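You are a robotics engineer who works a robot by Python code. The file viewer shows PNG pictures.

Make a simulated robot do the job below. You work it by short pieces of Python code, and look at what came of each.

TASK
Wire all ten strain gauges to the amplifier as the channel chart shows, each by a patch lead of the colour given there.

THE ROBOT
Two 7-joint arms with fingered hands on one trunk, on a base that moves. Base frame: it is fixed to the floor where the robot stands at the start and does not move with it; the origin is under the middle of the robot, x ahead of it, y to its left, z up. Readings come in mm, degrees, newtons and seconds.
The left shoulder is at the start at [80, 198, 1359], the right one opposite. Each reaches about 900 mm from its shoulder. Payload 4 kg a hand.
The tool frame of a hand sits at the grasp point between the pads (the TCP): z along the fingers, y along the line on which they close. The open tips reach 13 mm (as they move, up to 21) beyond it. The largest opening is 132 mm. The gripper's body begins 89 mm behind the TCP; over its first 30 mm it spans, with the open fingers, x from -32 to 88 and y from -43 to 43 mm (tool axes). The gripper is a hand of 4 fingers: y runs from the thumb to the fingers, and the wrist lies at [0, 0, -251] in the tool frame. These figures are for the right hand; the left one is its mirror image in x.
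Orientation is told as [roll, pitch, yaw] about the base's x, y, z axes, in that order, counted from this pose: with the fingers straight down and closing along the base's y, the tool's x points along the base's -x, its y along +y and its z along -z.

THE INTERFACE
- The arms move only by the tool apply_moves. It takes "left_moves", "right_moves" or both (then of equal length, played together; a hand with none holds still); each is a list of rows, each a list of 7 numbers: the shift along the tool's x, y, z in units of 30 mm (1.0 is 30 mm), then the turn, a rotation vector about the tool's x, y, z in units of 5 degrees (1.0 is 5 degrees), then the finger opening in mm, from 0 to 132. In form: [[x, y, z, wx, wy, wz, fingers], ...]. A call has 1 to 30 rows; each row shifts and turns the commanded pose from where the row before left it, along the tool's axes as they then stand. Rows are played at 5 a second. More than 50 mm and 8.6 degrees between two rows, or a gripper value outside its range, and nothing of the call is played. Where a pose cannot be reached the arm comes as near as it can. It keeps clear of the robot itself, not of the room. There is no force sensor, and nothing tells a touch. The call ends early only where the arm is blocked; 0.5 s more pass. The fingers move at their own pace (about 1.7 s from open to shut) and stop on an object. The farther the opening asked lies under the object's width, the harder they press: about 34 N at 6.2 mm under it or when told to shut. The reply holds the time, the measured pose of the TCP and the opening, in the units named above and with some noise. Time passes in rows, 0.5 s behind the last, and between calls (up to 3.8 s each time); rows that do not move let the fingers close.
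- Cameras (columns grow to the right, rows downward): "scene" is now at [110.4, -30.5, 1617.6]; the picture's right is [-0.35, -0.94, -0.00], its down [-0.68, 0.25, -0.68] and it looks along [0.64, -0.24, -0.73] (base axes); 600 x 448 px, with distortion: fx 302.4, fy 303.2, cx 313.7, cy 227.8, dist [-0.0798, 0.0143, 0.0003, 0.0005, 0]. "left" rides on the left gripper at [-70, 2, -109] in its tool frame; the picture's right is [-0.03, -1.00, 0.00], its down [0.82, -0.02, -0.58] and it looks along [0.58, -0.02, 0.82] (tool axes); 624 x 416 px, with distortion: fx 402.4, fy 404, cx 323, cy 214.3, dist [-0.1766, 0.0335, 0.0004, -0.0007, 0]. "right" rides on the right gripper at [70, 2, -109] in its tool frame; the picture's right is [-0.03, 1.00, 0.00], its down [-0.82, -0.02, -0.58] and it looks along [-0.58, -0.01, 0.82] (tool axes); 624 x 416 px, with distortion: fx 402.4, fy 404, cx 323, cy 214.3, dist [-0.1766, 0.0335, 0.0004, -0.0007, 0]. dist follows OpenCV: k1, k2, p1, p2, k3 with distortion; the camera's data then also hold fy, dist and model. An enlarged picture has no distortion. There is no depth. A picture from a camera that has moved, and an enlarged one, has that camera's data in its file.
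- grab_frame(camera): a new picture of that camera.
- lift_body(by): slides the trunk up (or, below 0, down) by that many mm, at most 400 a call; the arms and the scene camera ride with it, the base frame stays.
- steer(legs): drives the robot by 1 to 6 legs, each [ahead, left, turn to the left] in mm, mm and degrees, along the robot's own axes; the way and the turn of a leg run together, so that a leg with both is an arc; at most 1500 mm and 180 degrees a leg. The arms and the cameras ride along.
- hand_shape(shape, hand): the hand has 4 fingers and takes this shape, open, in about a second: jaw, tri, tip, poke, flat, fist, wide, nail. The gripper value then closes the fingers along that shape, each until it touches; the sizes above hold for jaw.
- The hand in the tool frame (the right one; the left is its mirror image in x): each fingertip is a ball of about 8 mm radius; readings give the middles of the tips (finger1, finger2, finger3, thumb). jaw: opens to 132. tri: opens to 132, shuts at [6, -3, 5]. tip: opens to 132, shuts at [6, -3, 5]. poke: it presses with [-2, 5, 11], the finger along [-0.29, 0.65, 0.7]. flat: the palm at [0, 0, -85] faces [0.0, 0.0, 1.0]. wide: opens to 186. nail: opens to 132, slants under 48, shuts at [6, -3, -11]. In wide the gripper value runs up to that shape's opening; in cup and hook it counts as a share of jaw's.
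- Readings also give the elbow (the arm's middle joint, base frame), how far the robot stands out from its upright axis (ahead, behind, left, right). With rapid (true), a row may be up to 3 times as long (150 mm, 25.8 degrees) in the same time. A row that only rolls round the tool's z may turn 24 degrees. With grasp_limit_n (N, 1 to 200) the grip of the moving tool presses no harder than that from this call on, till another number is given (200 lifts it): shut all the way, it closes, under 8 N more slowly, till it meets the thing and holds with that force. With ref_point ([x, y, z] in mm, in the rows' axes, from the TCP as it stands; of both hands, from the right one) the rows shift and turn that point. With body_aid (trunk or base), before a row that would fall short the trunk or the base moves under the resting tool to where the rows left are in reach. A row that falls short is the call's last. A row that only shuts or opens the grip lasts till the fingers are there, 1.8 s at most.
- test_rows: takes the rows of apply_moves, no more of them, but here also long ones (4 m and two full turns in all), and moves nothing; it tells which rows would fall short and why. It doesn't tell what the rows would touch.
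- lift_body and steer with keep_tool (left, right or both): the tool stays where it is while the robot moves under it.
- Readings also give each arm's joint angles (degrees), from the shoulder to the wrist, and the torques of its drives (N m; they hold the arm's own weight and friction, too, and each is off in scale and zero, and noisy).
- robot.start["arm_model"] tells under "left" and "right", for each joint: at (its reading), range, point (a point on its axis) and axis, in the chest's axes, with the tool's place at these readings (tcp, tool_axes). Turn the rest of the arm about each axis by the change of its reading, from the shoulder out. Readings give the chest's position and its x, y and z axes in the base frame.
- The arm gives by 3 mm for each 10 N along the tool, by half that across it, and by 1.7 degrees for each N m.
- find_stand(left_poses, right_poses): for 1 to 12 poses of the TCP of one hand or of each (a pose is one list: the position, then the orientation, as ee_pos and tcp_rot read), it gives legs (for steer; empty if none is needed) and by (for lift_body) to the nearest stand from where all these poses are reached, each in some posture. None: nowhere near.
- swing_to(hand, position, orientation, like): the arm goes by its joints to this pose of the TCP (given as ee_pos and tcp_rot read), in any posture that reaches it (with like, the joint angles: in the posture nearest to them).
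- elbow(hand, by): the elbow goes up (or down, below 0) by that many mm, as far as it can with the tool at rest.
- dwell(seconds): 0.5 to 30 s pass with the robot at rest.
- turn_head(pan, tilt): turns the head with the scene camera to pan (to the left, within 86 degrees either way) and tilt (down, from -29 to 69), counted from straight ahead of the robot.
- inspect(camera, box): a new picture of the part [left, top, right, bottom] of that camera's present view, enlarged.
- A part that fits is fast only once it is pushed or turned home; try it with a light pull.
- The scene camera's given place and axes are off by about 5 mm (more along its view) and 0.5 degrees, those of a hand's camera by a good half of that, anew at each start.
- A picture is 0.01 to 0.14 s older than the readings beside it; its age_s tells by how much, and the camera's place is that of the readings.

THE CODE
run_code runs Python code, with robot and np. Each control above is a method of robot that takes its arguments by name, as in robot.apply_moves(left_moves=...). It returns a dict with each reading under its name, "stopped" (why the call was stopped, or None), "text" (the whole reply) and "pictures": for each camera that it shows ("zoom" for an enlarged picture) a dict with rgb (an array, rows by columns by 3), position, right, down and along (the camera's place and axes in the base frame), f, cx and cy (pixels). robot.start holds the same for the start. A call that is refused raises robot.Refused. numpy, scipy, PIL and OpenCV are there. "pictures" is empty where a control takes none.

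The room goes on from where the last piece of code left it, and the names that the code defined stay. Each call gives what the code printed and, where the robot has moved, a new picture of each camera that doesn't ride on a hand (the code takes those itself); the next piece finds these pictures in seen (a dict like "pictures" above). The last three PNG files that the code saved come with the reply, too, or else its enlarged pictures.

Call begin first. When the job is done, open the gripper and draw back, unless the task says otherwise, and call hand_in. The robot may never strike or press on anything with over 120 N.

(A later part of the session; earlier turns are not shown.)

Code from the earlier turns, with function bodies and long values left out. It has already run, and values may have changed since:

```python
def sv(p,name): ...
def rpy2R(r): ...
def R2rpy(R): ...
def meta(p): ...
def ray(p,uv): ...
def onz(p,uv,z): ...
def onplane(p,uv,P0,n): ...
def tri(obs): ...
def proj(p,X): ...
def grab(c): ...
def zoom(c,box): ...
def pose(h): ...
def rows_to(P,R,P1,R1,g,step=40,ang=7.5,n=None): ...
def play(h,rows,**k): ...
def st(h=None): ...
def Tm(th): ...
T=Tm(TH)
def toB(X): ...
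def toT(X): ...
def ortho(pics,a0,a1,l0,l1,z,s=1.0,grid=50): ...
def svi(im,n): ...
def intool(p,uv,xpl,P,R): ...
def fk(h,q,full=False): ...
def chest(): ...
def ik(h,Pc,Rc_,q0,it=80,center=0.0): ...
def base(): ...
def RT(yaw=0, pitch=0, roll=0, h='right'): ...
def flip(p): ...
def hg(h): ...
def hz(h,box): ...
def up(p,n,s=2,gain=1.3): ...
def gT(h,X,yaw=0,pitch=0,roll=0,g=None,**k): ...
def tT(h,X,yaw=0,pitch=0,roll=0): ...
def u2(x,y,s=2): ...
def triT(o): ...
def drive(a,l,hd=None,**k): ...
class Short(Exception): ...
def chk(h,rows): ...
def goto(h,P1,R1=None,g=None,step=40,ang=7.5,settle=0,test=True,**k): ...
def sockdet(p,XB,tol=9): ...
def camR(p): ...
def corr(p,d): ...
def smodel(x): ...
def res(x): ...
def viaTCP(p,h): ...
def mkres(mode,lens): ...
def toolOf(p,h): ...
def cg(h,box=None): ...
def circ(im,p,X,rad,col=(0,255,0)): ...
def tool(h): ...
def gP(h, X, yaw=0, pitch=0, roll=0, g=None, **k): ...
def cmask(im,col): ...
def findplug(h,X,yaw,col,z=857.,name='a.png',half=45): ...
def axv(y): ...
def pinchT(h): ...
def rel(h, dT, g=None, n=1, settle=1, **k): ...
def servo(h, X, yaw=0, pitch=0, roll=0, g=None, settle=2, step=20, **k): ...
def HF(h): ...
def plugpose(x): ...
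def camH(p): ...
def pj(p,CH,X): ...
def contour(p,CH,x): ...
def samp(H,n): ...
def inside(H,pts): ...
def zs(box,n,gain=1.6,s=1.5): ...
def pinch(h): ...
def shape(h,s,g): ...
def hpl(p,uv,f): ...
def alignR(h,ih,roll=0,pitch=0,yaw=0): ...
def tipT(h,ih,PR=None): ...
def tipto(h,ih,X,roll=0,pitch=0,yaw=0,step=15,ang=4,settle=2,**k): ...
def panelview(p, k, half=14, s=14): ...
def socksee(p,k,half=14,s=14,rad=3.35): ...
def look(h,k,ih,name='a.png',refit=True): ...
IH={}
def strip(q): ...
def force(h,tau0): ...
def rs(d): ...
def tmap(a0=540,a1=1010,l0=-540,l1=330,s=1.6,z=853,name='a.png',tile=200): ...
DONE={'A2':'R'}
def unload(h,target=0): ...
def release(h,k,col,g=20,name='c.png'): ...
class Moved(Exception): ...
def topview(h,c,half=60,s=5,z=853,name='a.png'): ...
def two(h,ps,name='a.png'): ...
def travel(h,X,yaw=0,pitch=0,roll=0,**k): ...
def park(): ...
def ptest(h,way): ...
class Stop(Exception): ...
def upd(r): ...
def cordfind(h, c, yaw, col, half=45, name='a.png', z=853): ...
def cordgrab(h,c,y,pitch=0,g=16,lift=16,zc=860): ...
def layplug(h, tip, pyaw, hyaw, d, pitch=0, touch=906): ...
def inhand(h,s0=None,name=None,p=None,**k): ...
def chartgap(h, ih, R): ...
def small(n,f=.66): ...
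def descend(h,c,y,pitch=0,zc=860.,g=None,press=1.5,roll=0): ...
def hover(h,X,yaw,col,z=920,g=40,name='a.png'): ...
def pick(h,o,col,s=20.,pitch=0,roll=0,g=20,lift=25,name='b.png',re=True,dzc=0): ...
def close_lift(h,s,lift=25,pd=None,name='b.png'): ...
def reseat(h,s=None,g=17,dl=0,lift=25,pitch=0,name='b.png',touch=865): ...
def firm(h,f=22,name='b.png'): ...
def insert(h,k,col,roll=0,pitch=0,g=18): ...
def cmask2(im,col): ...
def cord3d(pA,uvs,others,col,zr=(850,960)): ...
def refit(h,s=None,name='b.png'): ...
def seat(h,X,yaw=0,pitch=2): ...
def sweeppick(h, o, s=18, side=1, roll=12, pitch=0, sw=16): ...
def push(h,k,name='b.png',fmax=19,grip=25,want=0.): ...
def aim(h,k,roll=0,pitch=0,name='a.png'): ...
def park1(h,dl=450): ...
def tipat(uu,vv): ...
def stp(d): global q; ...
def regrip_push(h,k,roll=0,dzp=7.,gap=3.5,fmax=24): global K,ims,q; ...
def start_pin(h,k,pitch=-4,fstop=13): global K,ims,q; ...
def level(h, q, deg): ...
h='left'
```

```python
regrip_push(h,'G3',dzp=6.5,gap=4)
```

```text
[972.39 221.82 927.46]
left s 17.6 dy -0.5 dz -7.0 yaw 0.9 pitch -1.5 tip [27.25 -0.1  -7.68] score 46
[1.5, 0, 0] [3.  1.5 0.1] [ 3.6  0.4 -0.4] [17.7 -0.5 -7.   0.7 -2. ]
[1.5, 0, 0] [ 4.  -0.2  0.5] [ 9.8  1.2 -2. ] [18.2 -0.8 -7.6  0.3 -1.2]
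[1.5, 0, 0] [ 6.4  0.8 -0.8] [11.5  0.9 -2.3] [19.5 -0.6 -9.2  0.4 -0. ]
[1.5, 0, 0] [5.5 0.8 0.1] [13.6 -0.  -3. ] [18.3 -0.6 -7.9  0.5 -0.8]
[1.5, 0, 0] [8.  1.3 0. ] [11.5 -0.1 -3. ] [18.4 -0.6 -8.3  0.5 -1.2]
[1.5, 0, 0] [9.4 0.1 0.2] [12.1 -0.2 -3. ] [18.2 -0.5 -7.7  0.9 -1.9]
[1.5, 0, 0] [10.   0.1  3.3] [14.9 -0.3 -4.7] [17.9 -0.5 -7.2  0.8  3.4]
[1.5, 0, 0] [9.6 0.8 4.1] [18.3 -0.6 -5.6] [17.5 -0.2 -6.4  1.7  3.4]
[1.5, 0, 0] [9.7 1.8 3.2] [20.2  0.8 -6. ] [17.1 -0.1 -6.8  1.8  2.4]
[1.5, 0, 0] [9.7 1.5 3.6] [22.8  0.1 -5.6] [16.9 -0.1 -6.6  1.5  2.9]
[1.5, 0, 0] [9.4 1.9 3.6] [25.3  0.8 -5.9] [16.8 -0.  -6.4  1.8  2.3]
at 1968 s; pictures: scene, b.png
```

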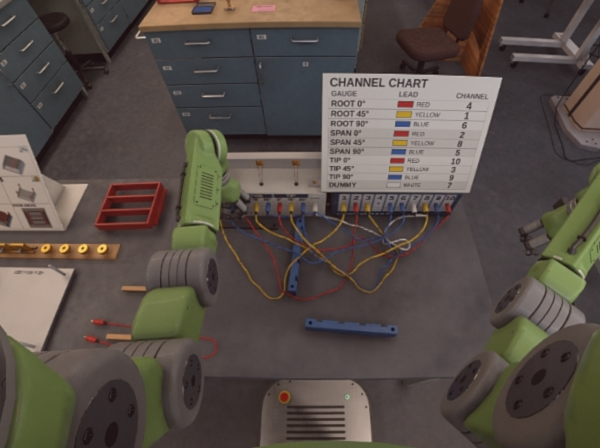

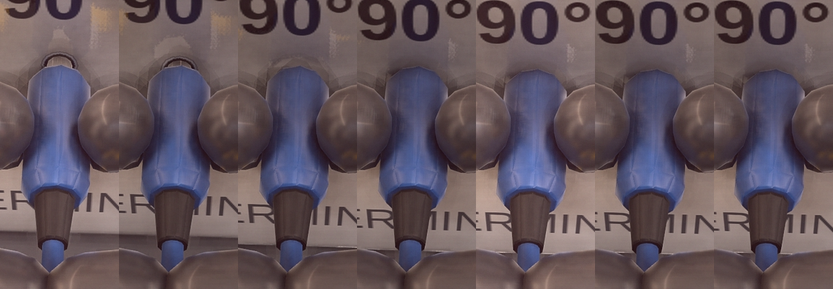

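```python
release(h,'G3','B',g=16);small('c.png',.7);park1('left',480)
gP('left',[800,440,1060],0,0);drive(250,430);h='right'
gP(h,[740,150,1020],20,0,g=34);gP(h,[700,430,1010],70,0)
o=hover(h,[661,553],86,'R',z=925,g=34);st(h)
```

```text
pull [-3.92  0.58  0.66] moved -0.0
base T [249.59 419.41] 0.5499999999999972
plug [658.04 555.25] yaw 85.9 L 32.2 W 13.3
right [809.6, 259.5, 913.7] [-0.3, -0.1, 64.7] g 33.2 q [-42.6, -2.0, 49.9, 52.9, 43.7, -125.0, -89.0] elb [524.7, 145.7, 1144.9]
t 1990.0 base [384.1, 301.1, -20.6] chest [387.1, 306.1, 1397.5]
at 1990 s; pictures: scene, c.png, a.png
```

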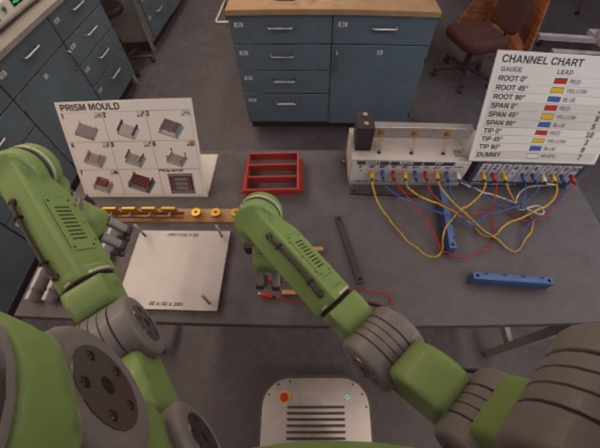

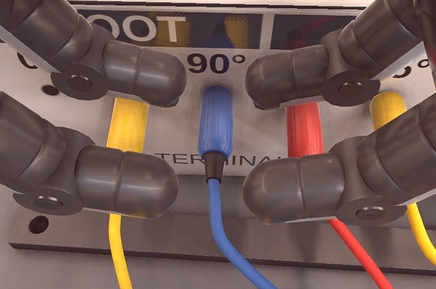

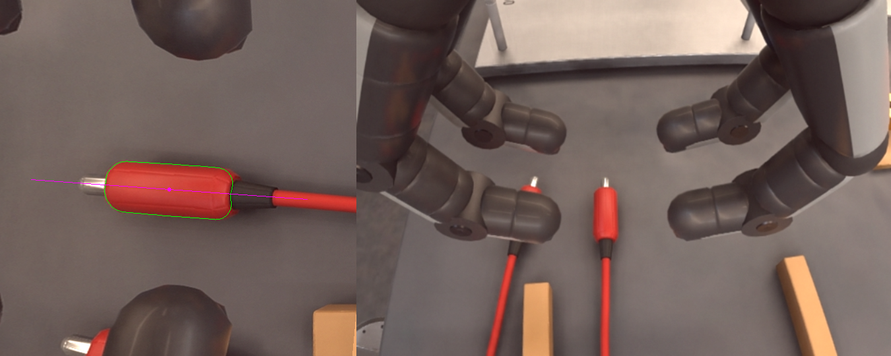

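```python
y=o[1];c=o[0]+8*axv(y)-.6*axv(y+90)
servo(h,[*c,890],y,-3,5,g=22);descend(h,c,y,-3,zc=861,press=1,roll=5,g=19);pd=cg(h)
rel(h,[0,0,0],g=6,settle=4,grasp_limit_n=5);rel(h,[0,0,22],n=3)
gP(h,[672,600,884],86,0,step=8,settle=1);two(h,[pd,cg(h)],'b.png');refit(h,s=8,name='c.png')
```

```text
down [659.62 564.18 861.49] aim [659.2  563.19] F [ 0.34  0.35 -3.07]
right s 7.9 dy 0.8 dz -8.3 yaw 1.1 pitch 5.7 tip [18.45  1.13 -6.49] score 45
at 1998 s; pictures: scene, b.png, c.png
```

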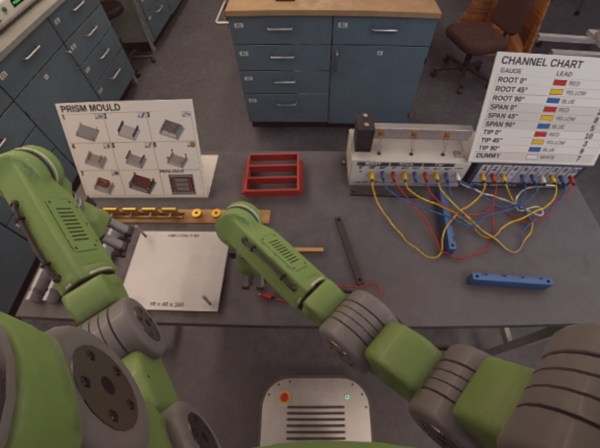

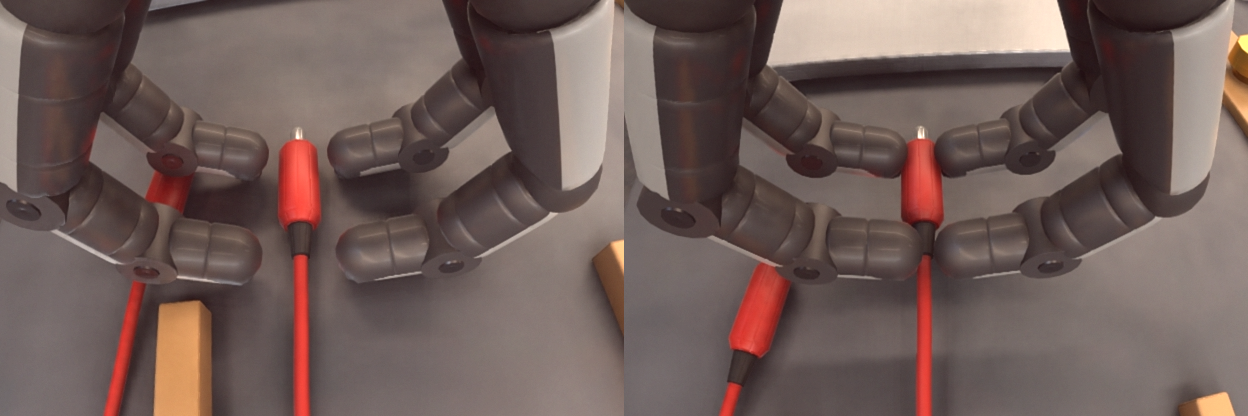

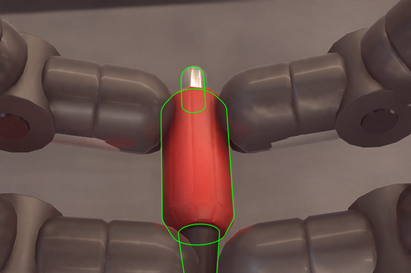

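```python
gP(h,[680,625,884],86,0,step=8,settle=1)
reseat(h,s=20,name=None,g=19)
rel(h,[0,0,0],g=0,settle=4,grasp_limit_n=10);refit(h);up(cg(h),'a.png',1)
```

```text
right s 20.3 dy 0.4 dz -5.3 yaw -0.3 pitch 2.1 tip [30.29  0.21 -4.22] score 60
2006.7 [ 11.   -9.3  11.7 -10.1 -12.   -9.8 -10.9 -10.5]
right s 20.3 dy 0.1 dz -5.5 yaw 0.8 pitch 3.7 tip [30.42  0.53 -3.58] score 61
at 2011 s; pictures: scene, b.png, a.png
```

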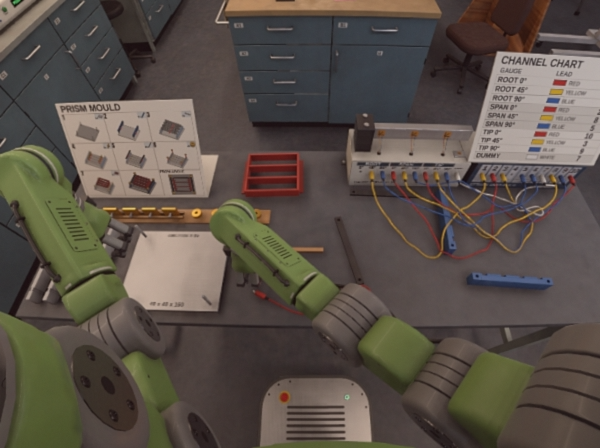

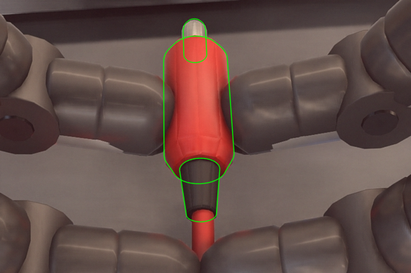

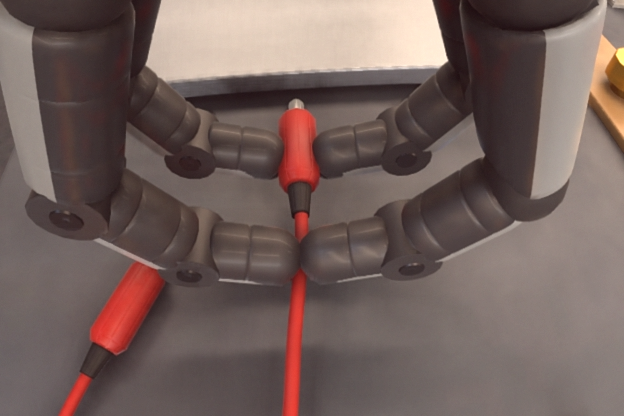

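```python
gP(h,[690,570,985],86,0,step=20);gP(h,[700,460,1070],80,0,step=20,settle=1);p1=grab('scene')
gP(h,[740,300,1085],75,0,step=20,settle=2)
tmap(520,900,200,760,1.5);pass
```

```text
at 2021 s; pictures: scene, a.png
```

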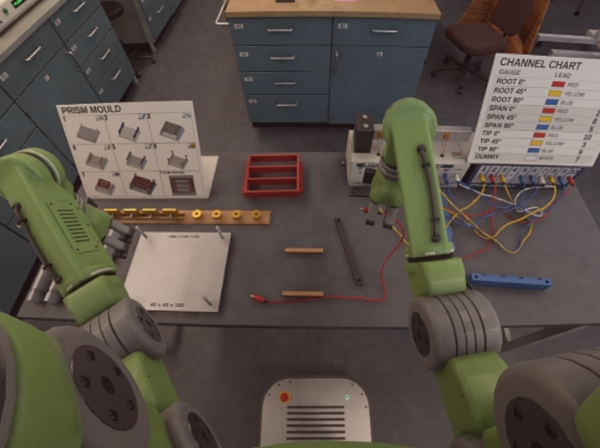

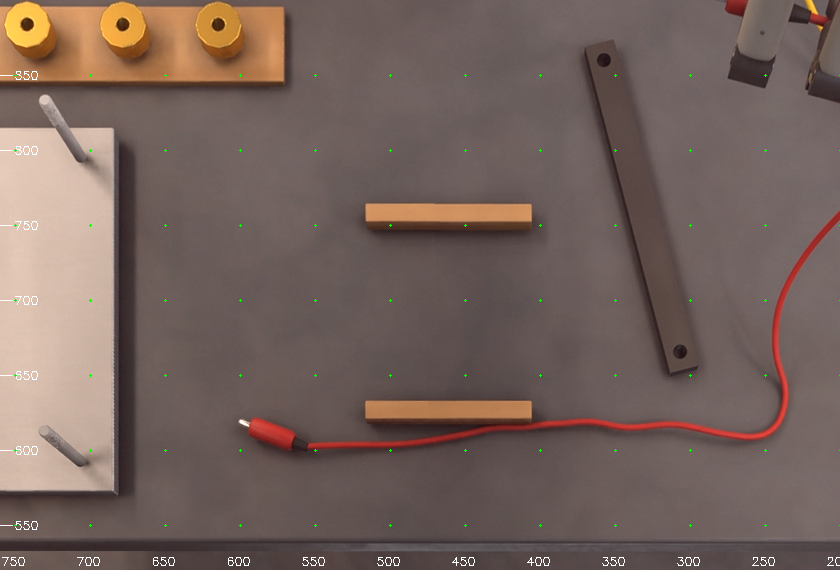

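```python
drive(165,400,keep_tool='right');h='left'
gP(h,[630,760,1050],40,0,g=34);gP(h,[620,610,1010],66,0)
o=hover(h,[611,579],68,'R',z=925,g=34);st(h)
```

```text
base T [163.37 403.63] -0.25
plug [610.25 579.48] yaw 69.4 L 32.5 W 13.6
left [766.1, 308.1, 914.3] [0.1, -0.1, -133.5] g 31.1 q [-6.1, -19.0, 45.7, 78.9, 130.7, 133.5, 114.4] elb [494.7, 449.4, 1117.8]
t 2031.2 base [298.2, 317.5, -21.4] chest [303.2, 316.2, 1412.5]
at 2031 s; pictures: scene, a.png
```

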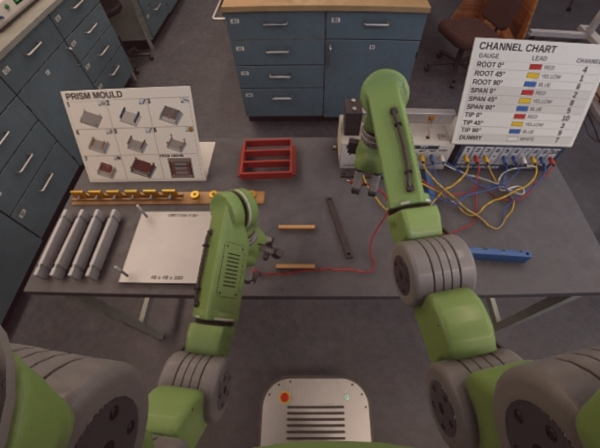

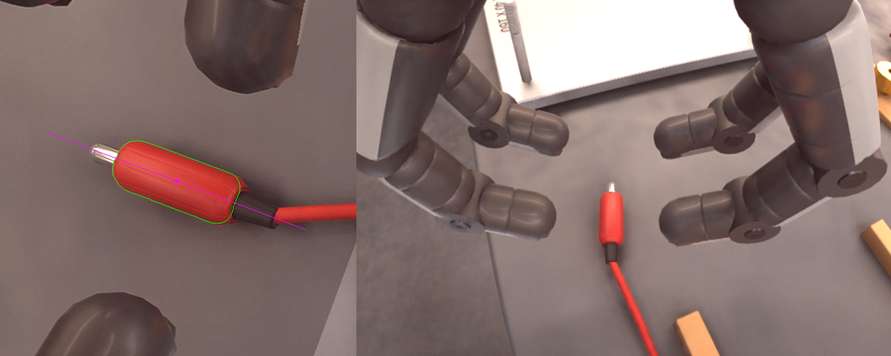

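```python
ih=pick(h,o,'R',s=18,g=19,pitch=-1,name=None)
rel(h,[0,0,0],g=0,settle=4,grasp_limit_n=10);refit(h,name=None)
gP(h,[610,575,980],68,0,step=20);gP(h,[630,600,1085],50,0,step=20,settle=1);refit(h);refit('right',name='c.png')
```

```text
plug [610.96 581.17] yaw 69.4 L 33.0 W 13.5
down [610.02 577.7  860.49] aim [609.73 577.91] F [ 0.11  0.05 -0.11]
left s 15.9 dy -0.1 dz -7.5 yaw 0.2 pitch 3.0 tip [26.11 -0.03 -6.14] score 58
2037.9 [ 11.4 -11.1  11.6  -9.4 -11.9  -9.8 -10.8 -11.7]
left s 15.6 dy -0.1 dz -7.0 yaw 0.7 pitch 1.8 tip [25.64  0.18 -6.21] score 59
left s 15.5 dy -0.3 dz -6.8 yaw 0.3 pitch 1.4 tip [25.45 -0.11 -6.14] score 71
right s 20.6 dy 0.1 dz -7.0 yaw 1.1 pitch 1.3 tip [30.55  0.69 -6.24] score 60
at 2044 s; pictures: scene, b.png, c.png
```

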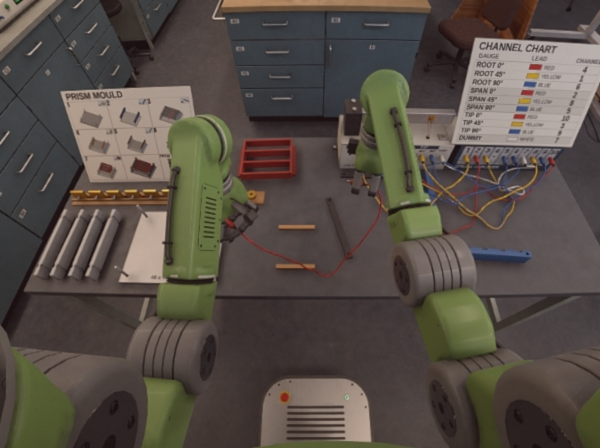

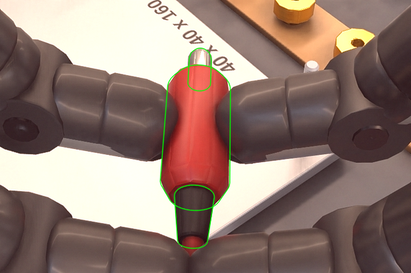

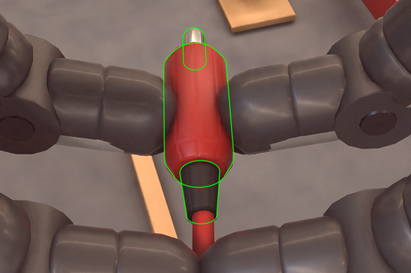

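```python
upd(robot.lift_body(by=25,keep_tool='both'))
gP('right',[675,170,1100],0,0,step=25);gP('left',[665,660,1100],0,0,step=25,settle=2)
drive(200,40);drive(376,40);print(pinchT('left')[0],pinchT('right')[0])
gP('left',[890,288,1040],0,0,step=25);h='right'
gP(h,[905,-203,1000],0,0,step=25);gP(h,[940,-203,952],0,0,step=20,settle=1);refit(h,name=None);up(cg(h),'c.png',1)
for pt in (0,-1,-2,-3,-4): print(pt,round(chartgap(h,IH[h],alignR(h,IH[h],0,pt)),1),np.round(T.T@alignR(h,IH[h],0,pt)@HF(h)@IH[h]['tip'],1))
```

```text
base T [207.57  41.06] 0.34999999999999787
base T [371.44  42.91] 0.25
[ 876.27  300.04 1100.1 ] [ 884.15 -188.4  1099.72]
right s 19.4 dy 0.3 dz -5.8 yaw 1.3 pitch -0.7 tip [29.07  0.91 -6.13] score 50
0 10.9 [29.2  0.3 -5.8]
-1 9.1 [29.1  0.3 -6.3]
-2 7.4 [28.9  0.3 -6.8]
-3 5.6 [28.8  0.3 -7.3]
-4 3.8 [28.7  0.3 -7.8]
at 2062 s; pictures: scene, c.png
```

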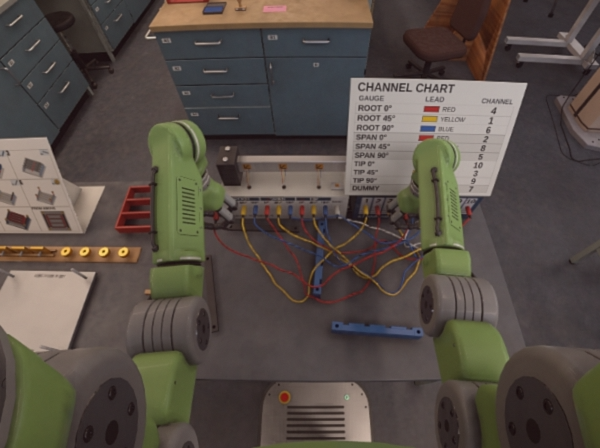

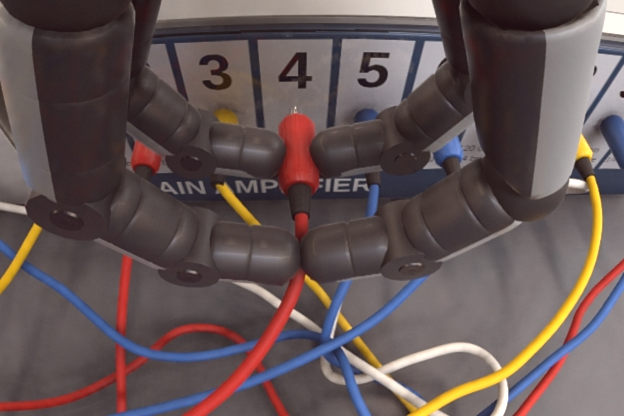

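```python
start_pin(h,'A4',pitch=-2.5,fstop=16)
```

```text
right s 19.4 dy 0.3 dz -6.0 yaw 1.4 pitch -0.7 tip [29.09  0.98 -6.31] score 51
A4 seen-nom [ 0.55 -1.56] q 0.98 r 3.32 socket-tip [ 6.84  0.47 -5.13] axis yaw/pitch [ 0.24 -2.37]
right s 19.2 dy 0.3 dz -5.8 yaw 1.4 pitch -0.7 tip [28.94  1.01 -6.19] score 50
A4 seen-nom [ 1.8  -0.51] q 0.99 r 3.32 socket-tip [4.57 0.38 0.34] axis yaw/pitch [ 0.32 -2.33]
F [-0.63  0.09  0.63] [ 962.97 -202.23  926.18]
[2, 0, 0] [-2.8  0.6  0.6] [ 0.8  0.  -1.1] [19.6  0.3 -5.8  1.2 -0.8]
[2, 0, 0] [-0.5 -1.1  0.4] [-0.6  0.6 -0.3] [19.8  0.2 -6.   1.1 -0.8]
[2, 0, 0] [ 0.5 -0.2  0.6] [ 0.1  1.1 -1.9] [19.8  0.1 -6.1  1.1 -0.8]
[2, 0, 0] [2.9 0.  1.1] [ 1.8  0.3 -2.8] [19.9  0.1 -6.2  1.1 -0.8]
[2, 0, 0] [ 3.3  1.4 -3.5] [ 7.  -1.  -3.5] [21.   0.1 -7.2  1.6 -3.1]
[2, 0, 0] [ 4.8  0.9 -3.6] [ 7.8 -0.8 -3. ] [20.5  0.2 -6.6  1.6 -3.3]
[2, 0, 0] [ 4.5  1.1 -1.9] [13.7 -1.3 -5.1] [19.9  0.2 -6.1  1.7 -4.2]
[2, 0, 0] [ 5.5  2.  -3.1] [16.7 -1.3 -5.8] [19.8  0.2 -6.4  1.5 -4.1]
at 2082 s; pictures: scene, a.png, b.png
```

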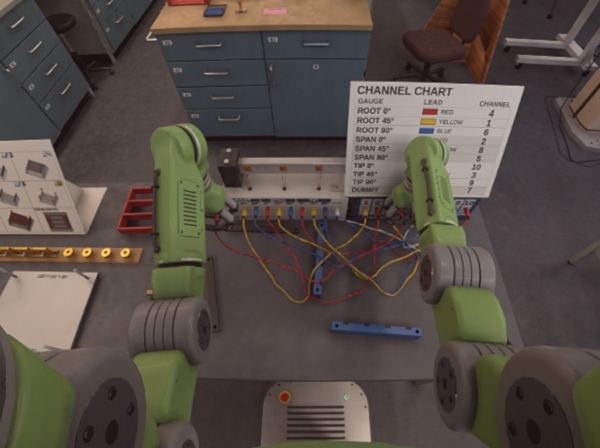

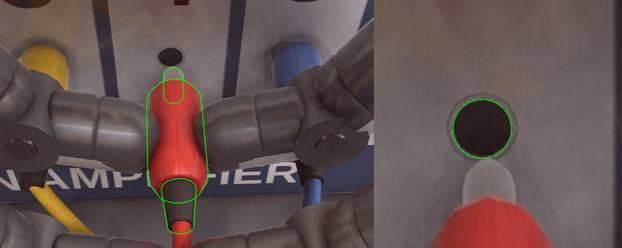

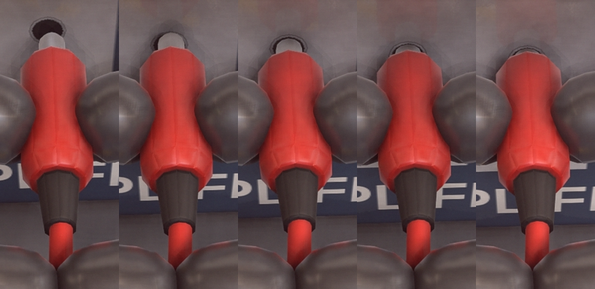

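```python
print(unload(h,1));rel(h,[0,0,0],g=16,settle=3,grasp_limit_n=5);print(pinchT(h)[0])
rel(h,[-2,0,8],n=2,settle=1);up(cg(h,[198,70,408,270]),'a.png',.7,1.5)
```

```text
[ 2.53 -0.59 -0.56]
[ 974.95 -203.56  928.41]
at 2086 s; pictures: scene, a.png
```

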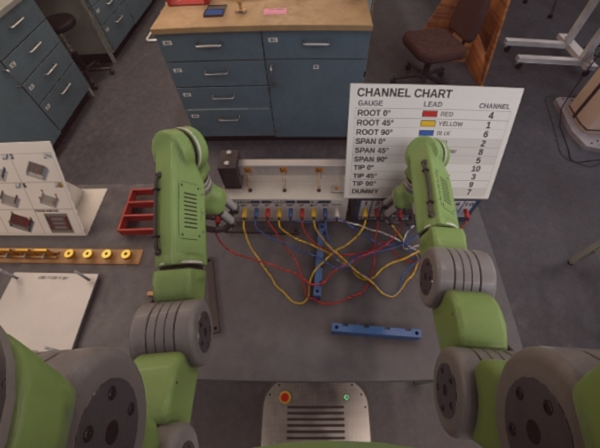

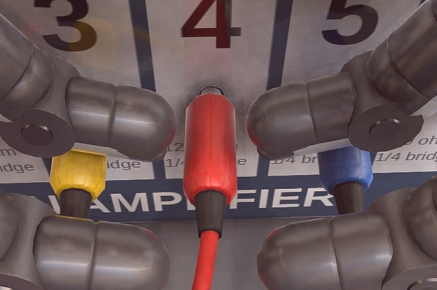

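```python
regrip_push(h,'A4',dzp=6.3,gap=4)
```

```text
[ 971.59 -203.36  927.4 ]
right s 17.7 dy 1.0 dz -6.7 yaw -0.1 pitch -2.1 tip [27.2   0.99 -7.64] score 47
[1.5, 0, 0] [ 3.4  0.6 -0.4] [ 3.2  1.1 -1.1] [18.   0.9 -7.3  0.2 -1. ]
[1.5, 0, 0] [ 3.4  1.5 -1.2] [10.2  1.3 -4.1] [17.5  0.8 -6.8  0.3 -1.1]
[1.5, 0, 0] [ 4.6  1.3 -1.8] [12.6  1.3 -4.6] [18.2  0.8 -7.6  0.1 -0.5]
[1.5, 0, 0] [ 5.2  0.6 -0.7] [15.3  1.1 -5.2] [18.1  0.7 -7.5  0.  -0.5]
[1.5, 0, 0] [ 5.1  0.6 -1.4] [17.2  0.9 -7.8] [17.1  0.8 -7.6  0.2 -0.4]
[1.5, 0, 0] [7.  1.2 0.2] [14.8  1.  -5.3] [17.2  0.7 -7.7  0.3  0.3]
[1.5, 0, 0] [ 8.1  0.8 -0.5] [14.7 -0.  -3.8] [16.8  0.7 -7.4  0.5 -0.6]
[1.5, 0, 0] [ 8.1  0.7 -0.1] [16.9 -1.3 -6. ] [16.7  0.7 -7.4  0.5 -0.1]
[1.5, 0, 0] [ 8.   0.8 -0.2] [19.9  0.2 -7.6] [16.6  0.7 -7.2  0.5 -0.6]
[1.5, 0, 0] [9.8 0.7 0.2] [23.1 -1.4 -9.9] [16.7  0.8 -9.2  0.7  2.9]
[1.5, 0, 0] [10.1  0.2 -1. ] [ 24.8  -1.7 -11.8] [15.8  0.8 -9.3  0.2  3. ]
at 2106 s; pictures: scene, b.png
```

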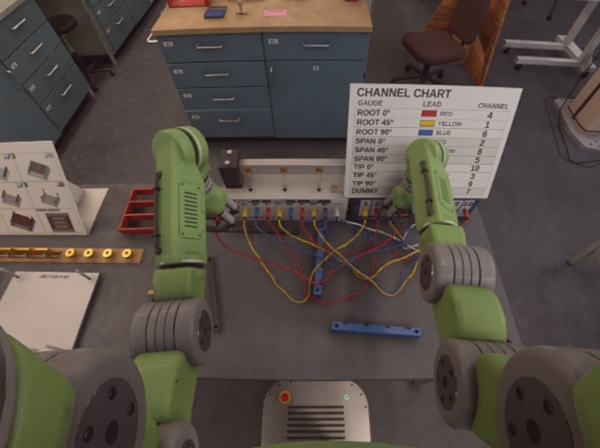

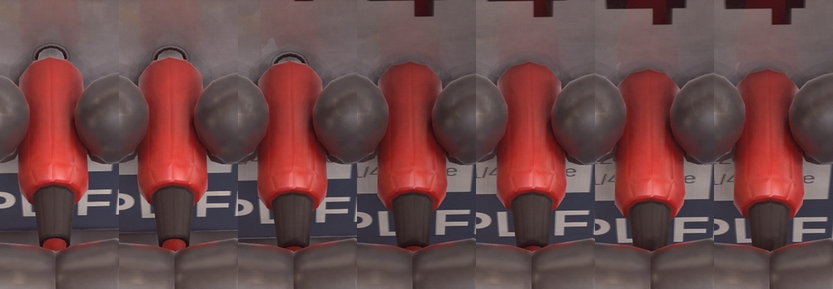

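```python
release(h,'A4','R',g=16);small('c.png',.7);park1('right',540)
h='left';gP(h,[915,288,990],0,0,step=25);gP(h,[940,288,950],0,0,step=20,settle=1);refit(h,name=None)
assert IH[h]['x'][2]>-9 and IH[h]['x'][0]>13
aim(h,'G1',-7,1)
ok=push(h,'G1',fmax=20,want=1.);small('b.png',.7);print(ok)
```

```text
pull [-3.1   1.48  0.47] moved 0.0
left s 15.8 dy -0.3 dz -7.3 yaw -0.0 pitch 0.1 tip [25.56 -0.28 -7.24] score 50
left s 15.8 dy -0.3 dz -7.3 yaw 0.0 pitch 0.1 tip [25.6  -0.28 -7.27] score 50
left s 15.4 dy -0.3 dz -6.8 yaw -0.2 pitch -0.3 tip [25.14 -0.44 -6.93] score 47
G1 seen-nom [0.46 0.27] q 0.99 r 3.32 socket-tip [14.04 -0.36 -0.98] axis yaw/pitch [-0.05  0.38]
left s 15.5 dy -0.2 dz -6.6 yaw 0.4 pitch -1.0 tip [25.23  0.01 -7.04] score 49
G1 seen-nom [-1.06  1.46] q 0.99 r 3.30 socket-tip [ 3.91 -1.62  1.08] axis yaw/pitch [ 0.54 -0.41]
depth/force/pitch -2/-0/-0 1/-1/0 4/1/-0 5/5/-1 4/6/-2 7/11/-1 11/10/-1 11/12/-1 11/16/-1 11/21/-2 end [11.47  0.06 -1.82] [20.84 -0.95 -2.79] slip 0.6
True
at 2131 s; pictures: scene, c.png, a.png, b.png
```

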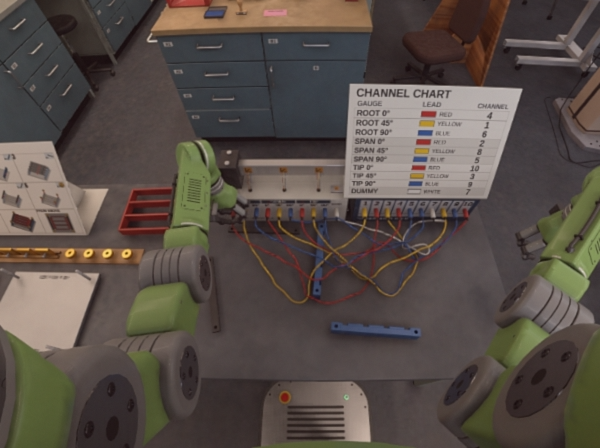

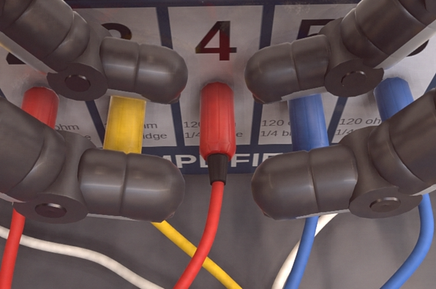

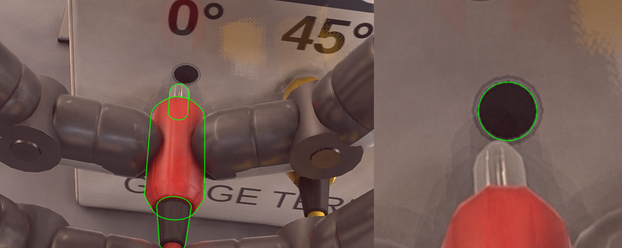

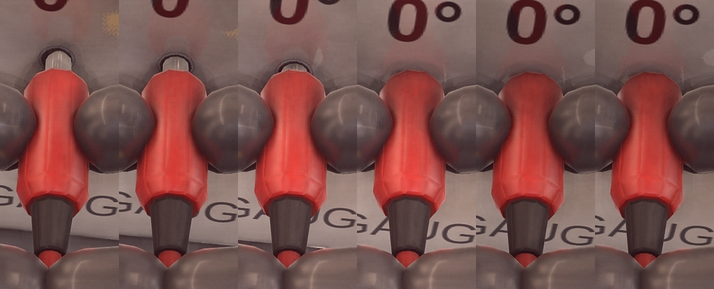

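```python
release(h,'G1','R',g=18);print(len(DONE))
ps=[]
for l in (238,135,33):
    gP(h,[968,l,1000],0,0,g=120,settle=2);p=cg(h);c=proj(p,toB([985,l,920]))[0]
    ps.append(cg(h,[c[0]-150,c[1]-60,c[0]+150,c[1]+70]))
for p,n in zip(ps,'abc'): up(p,n+'.png',1.6,1.4);print(p['rgb'].shape)
```

```text
pull [-5.81 -1.25  2.64] moved -0.7
20
(414, 624, 3)
(414, 624, 3)
(414, 624, 3)
at 2140 s; pictures: scene, a.png, b.png, c.png
```

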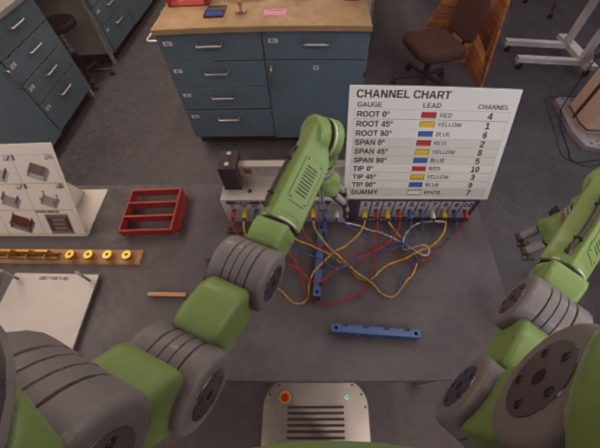

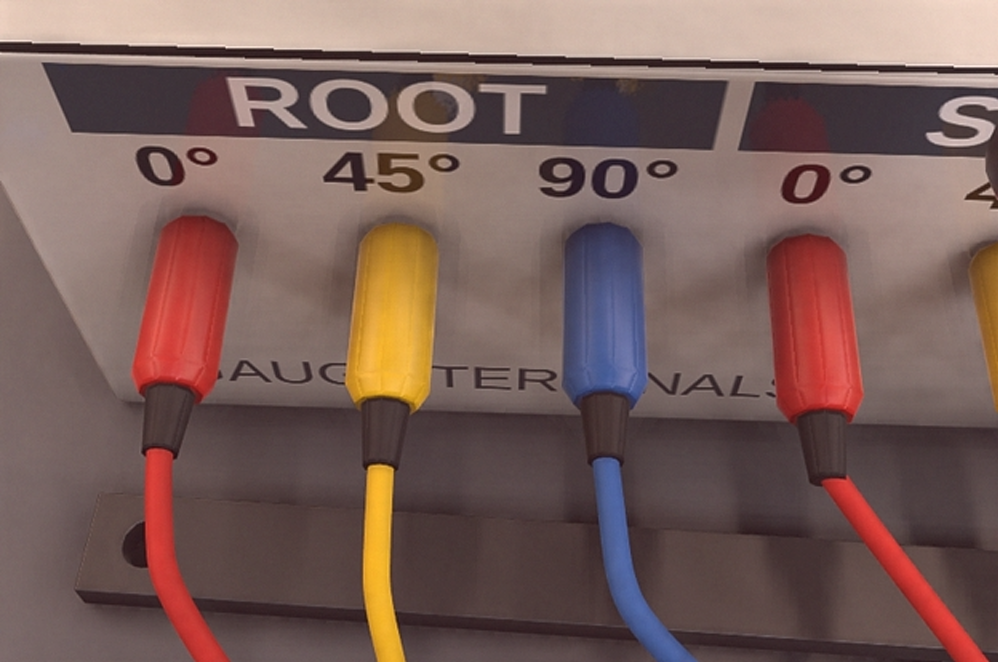

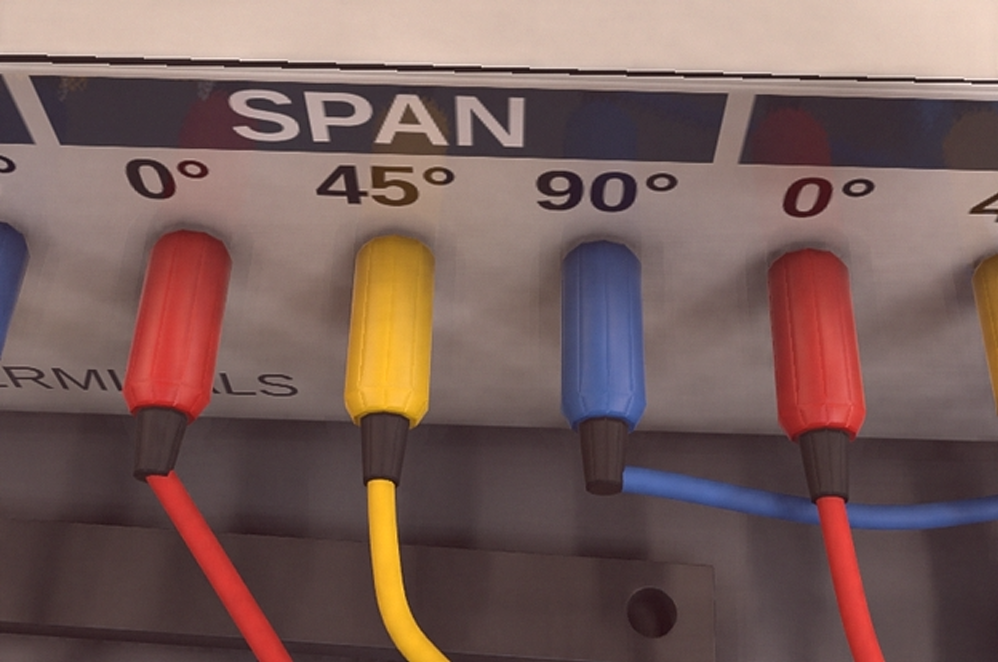

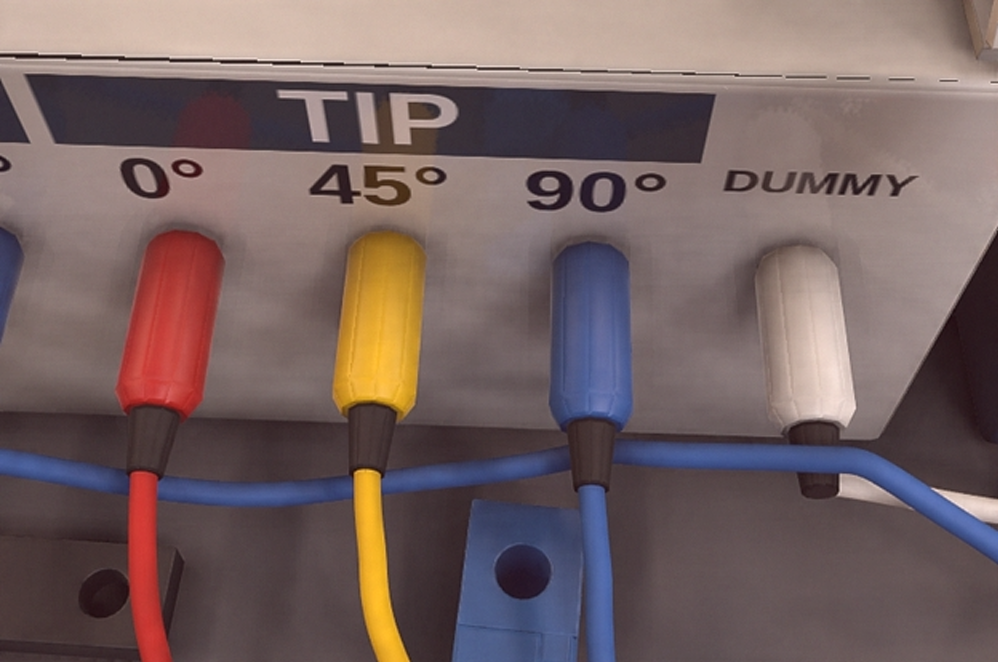

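```python
gP('left',[900,60,1020],0,0,g=60);park1('left',460)
drive(376,-90);h='right';ps=[]
gP(h,[880,-400,1020],0,0,g=120)
for l in (-357,-255,-152):
    gP(h,[962,l,1000],0,0,g=120,settle=2);p=cg(h);c=proj(p,toB([985,l,920]))[0]
    ps.append(cg(h,[c[0]-150,c[1]-60,c[0]+150,c[1]+70]))
for p,n in zip(ps[::-1],'abc'): up(p,n+'.png',1.6,1.5)
```

```text
base T [377.85 -88.96] -0.25
at 2155 s; pictures: scene, a.png, b.png, c.png
```

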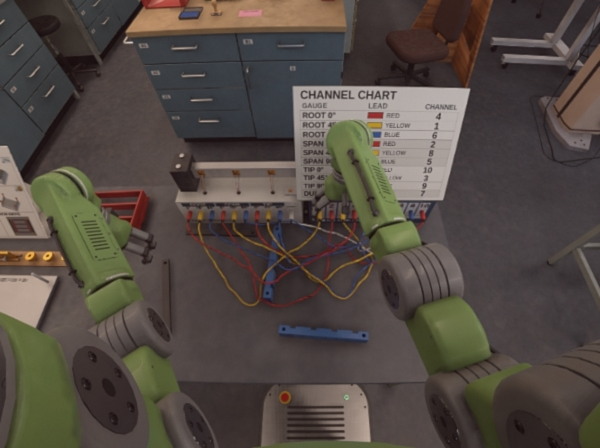

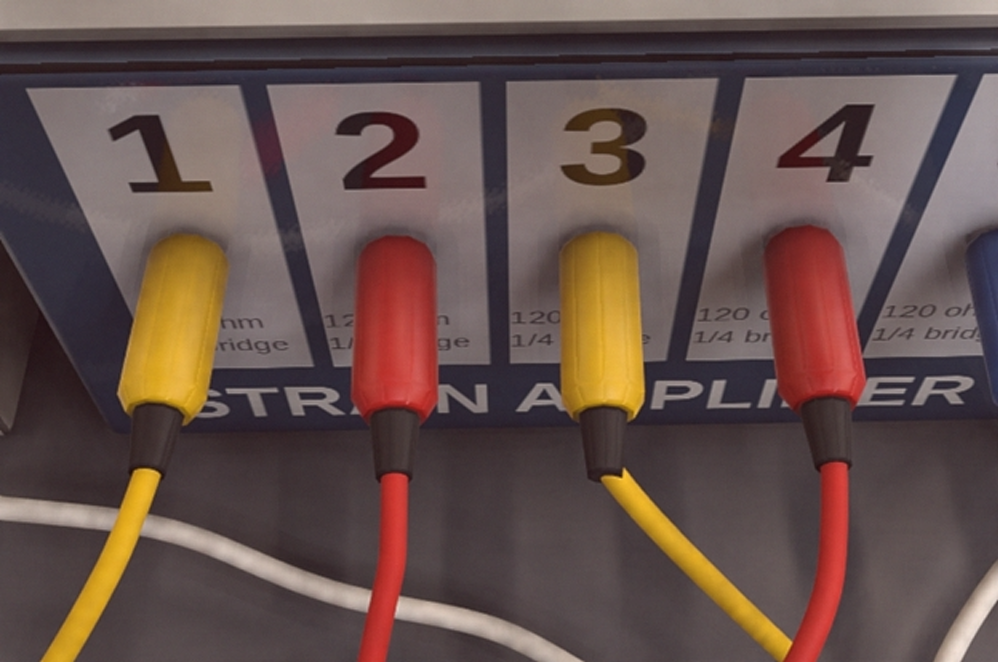

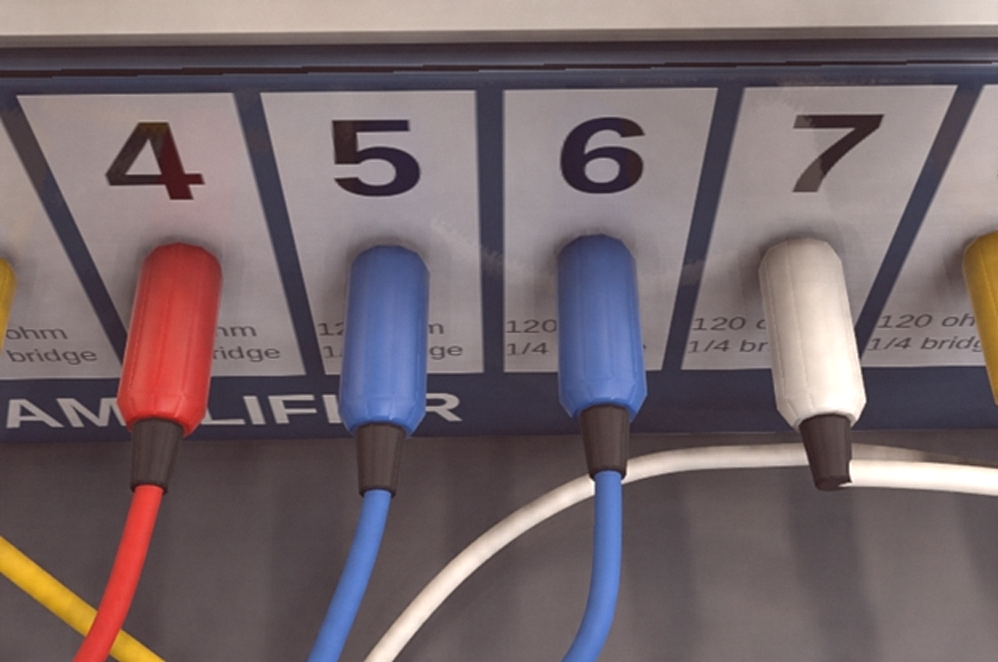

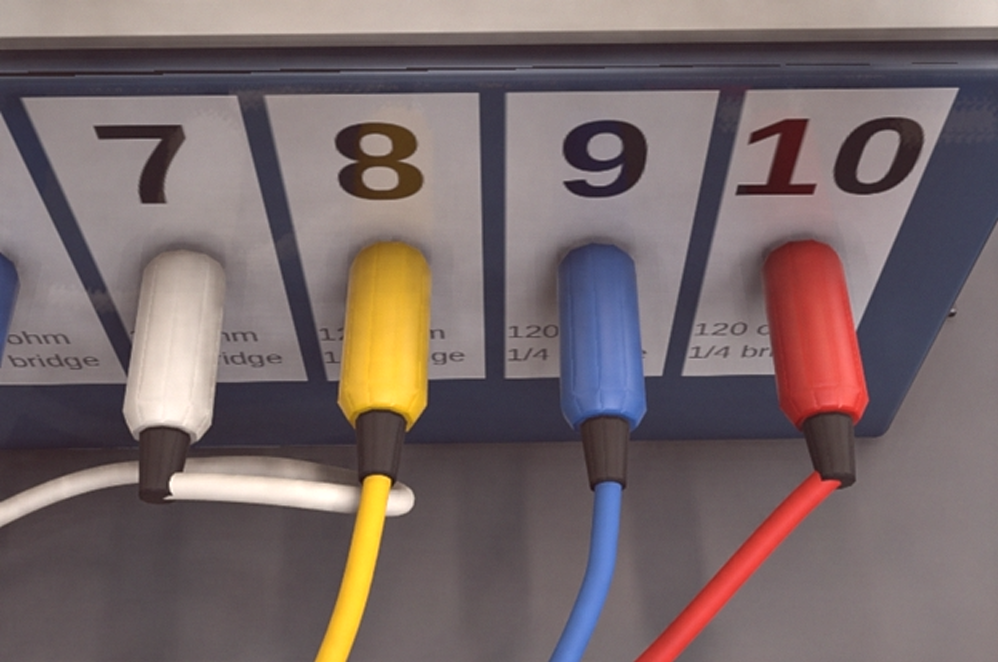

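```python
gP(h,[880,-170,1030],0,0);gP(h,[880,-190,1030],-90,0);gP(h,[880,-190,1030],-178,-10)
rows_=[]
def topshots(h,ls):
    out=[]
    for l in ls:
        gP(h,[948,l,1005],-180,-25,settle=2);p=cg(h);c=proj(p,toB([980,l,920]))[0]
        q_=cg(h,[c[0]-135,c[1]-60,c[0]+135,c[1]+60]);print(toT(q_['position']))
        out.append(ortho([q_],945,1005,l-62,l+62,920,8,0))
    return out
out=topshots(h,(-152,-255,-357))
svi(np.clip(np.vstack(out)*1.,0,255).astype(np.uint8),'a.png');small('a.png',.8)
```

```text
[ 985.91 -152.6  1128.53]
[ 984.83 -258.74 1129.43]
[ 987.99 -356.7  1127.53]
at 2166 s; pictures: scene, a.png
```

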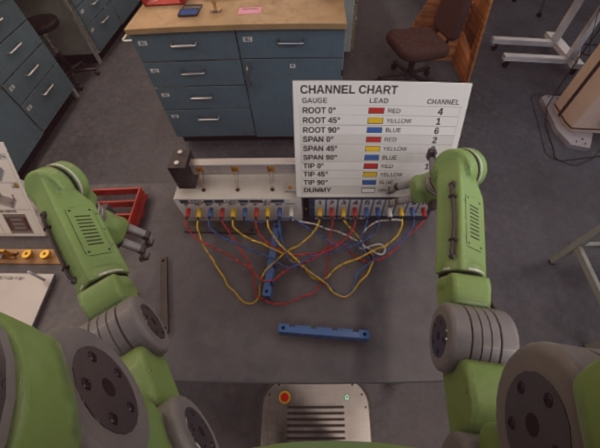

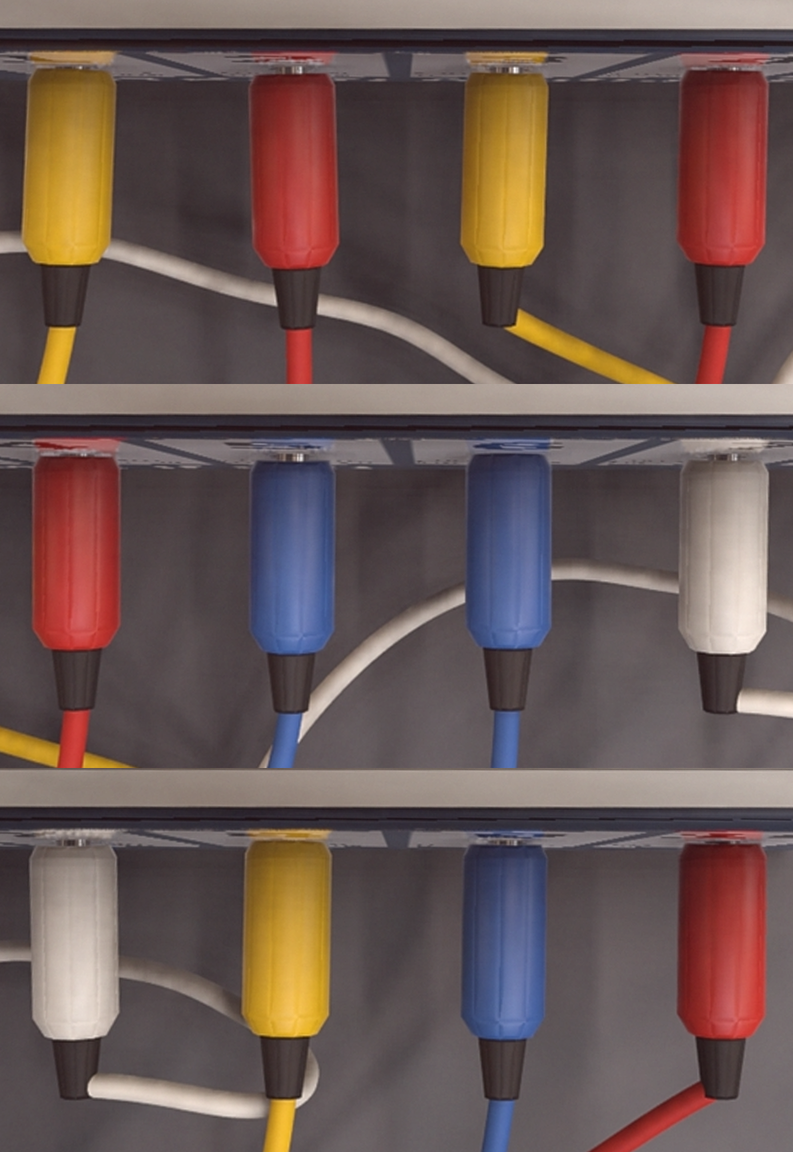

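```python
gP(h,[880,-330,1030],-178,-10);gP(h,[880,-330,1030],-90,0);gP(h,[880,-330,1030],0,0);park1('right',500)
drive(376,20);h='left'
gP(h,[880,250,1040],0,0,g=120);gP(h,[880,250,1040],-90,0);gP(h,[880,250,1040],-178,-10)
out=topshots(h,(238,135,33))
svi(np.clip(np.vstack(out)*1.,0,255).astype(np.uint8),'a.png');small('a.png',.8)
```

```text
base T [379.59  17.97] 0.34999999999999787
[ 989.47  242.76 1134.62]
[ 988.26  138.62 1132.42]
[ 990.21   38.26 1133.61]
at 2191 s; pictures: scene, a.png
```

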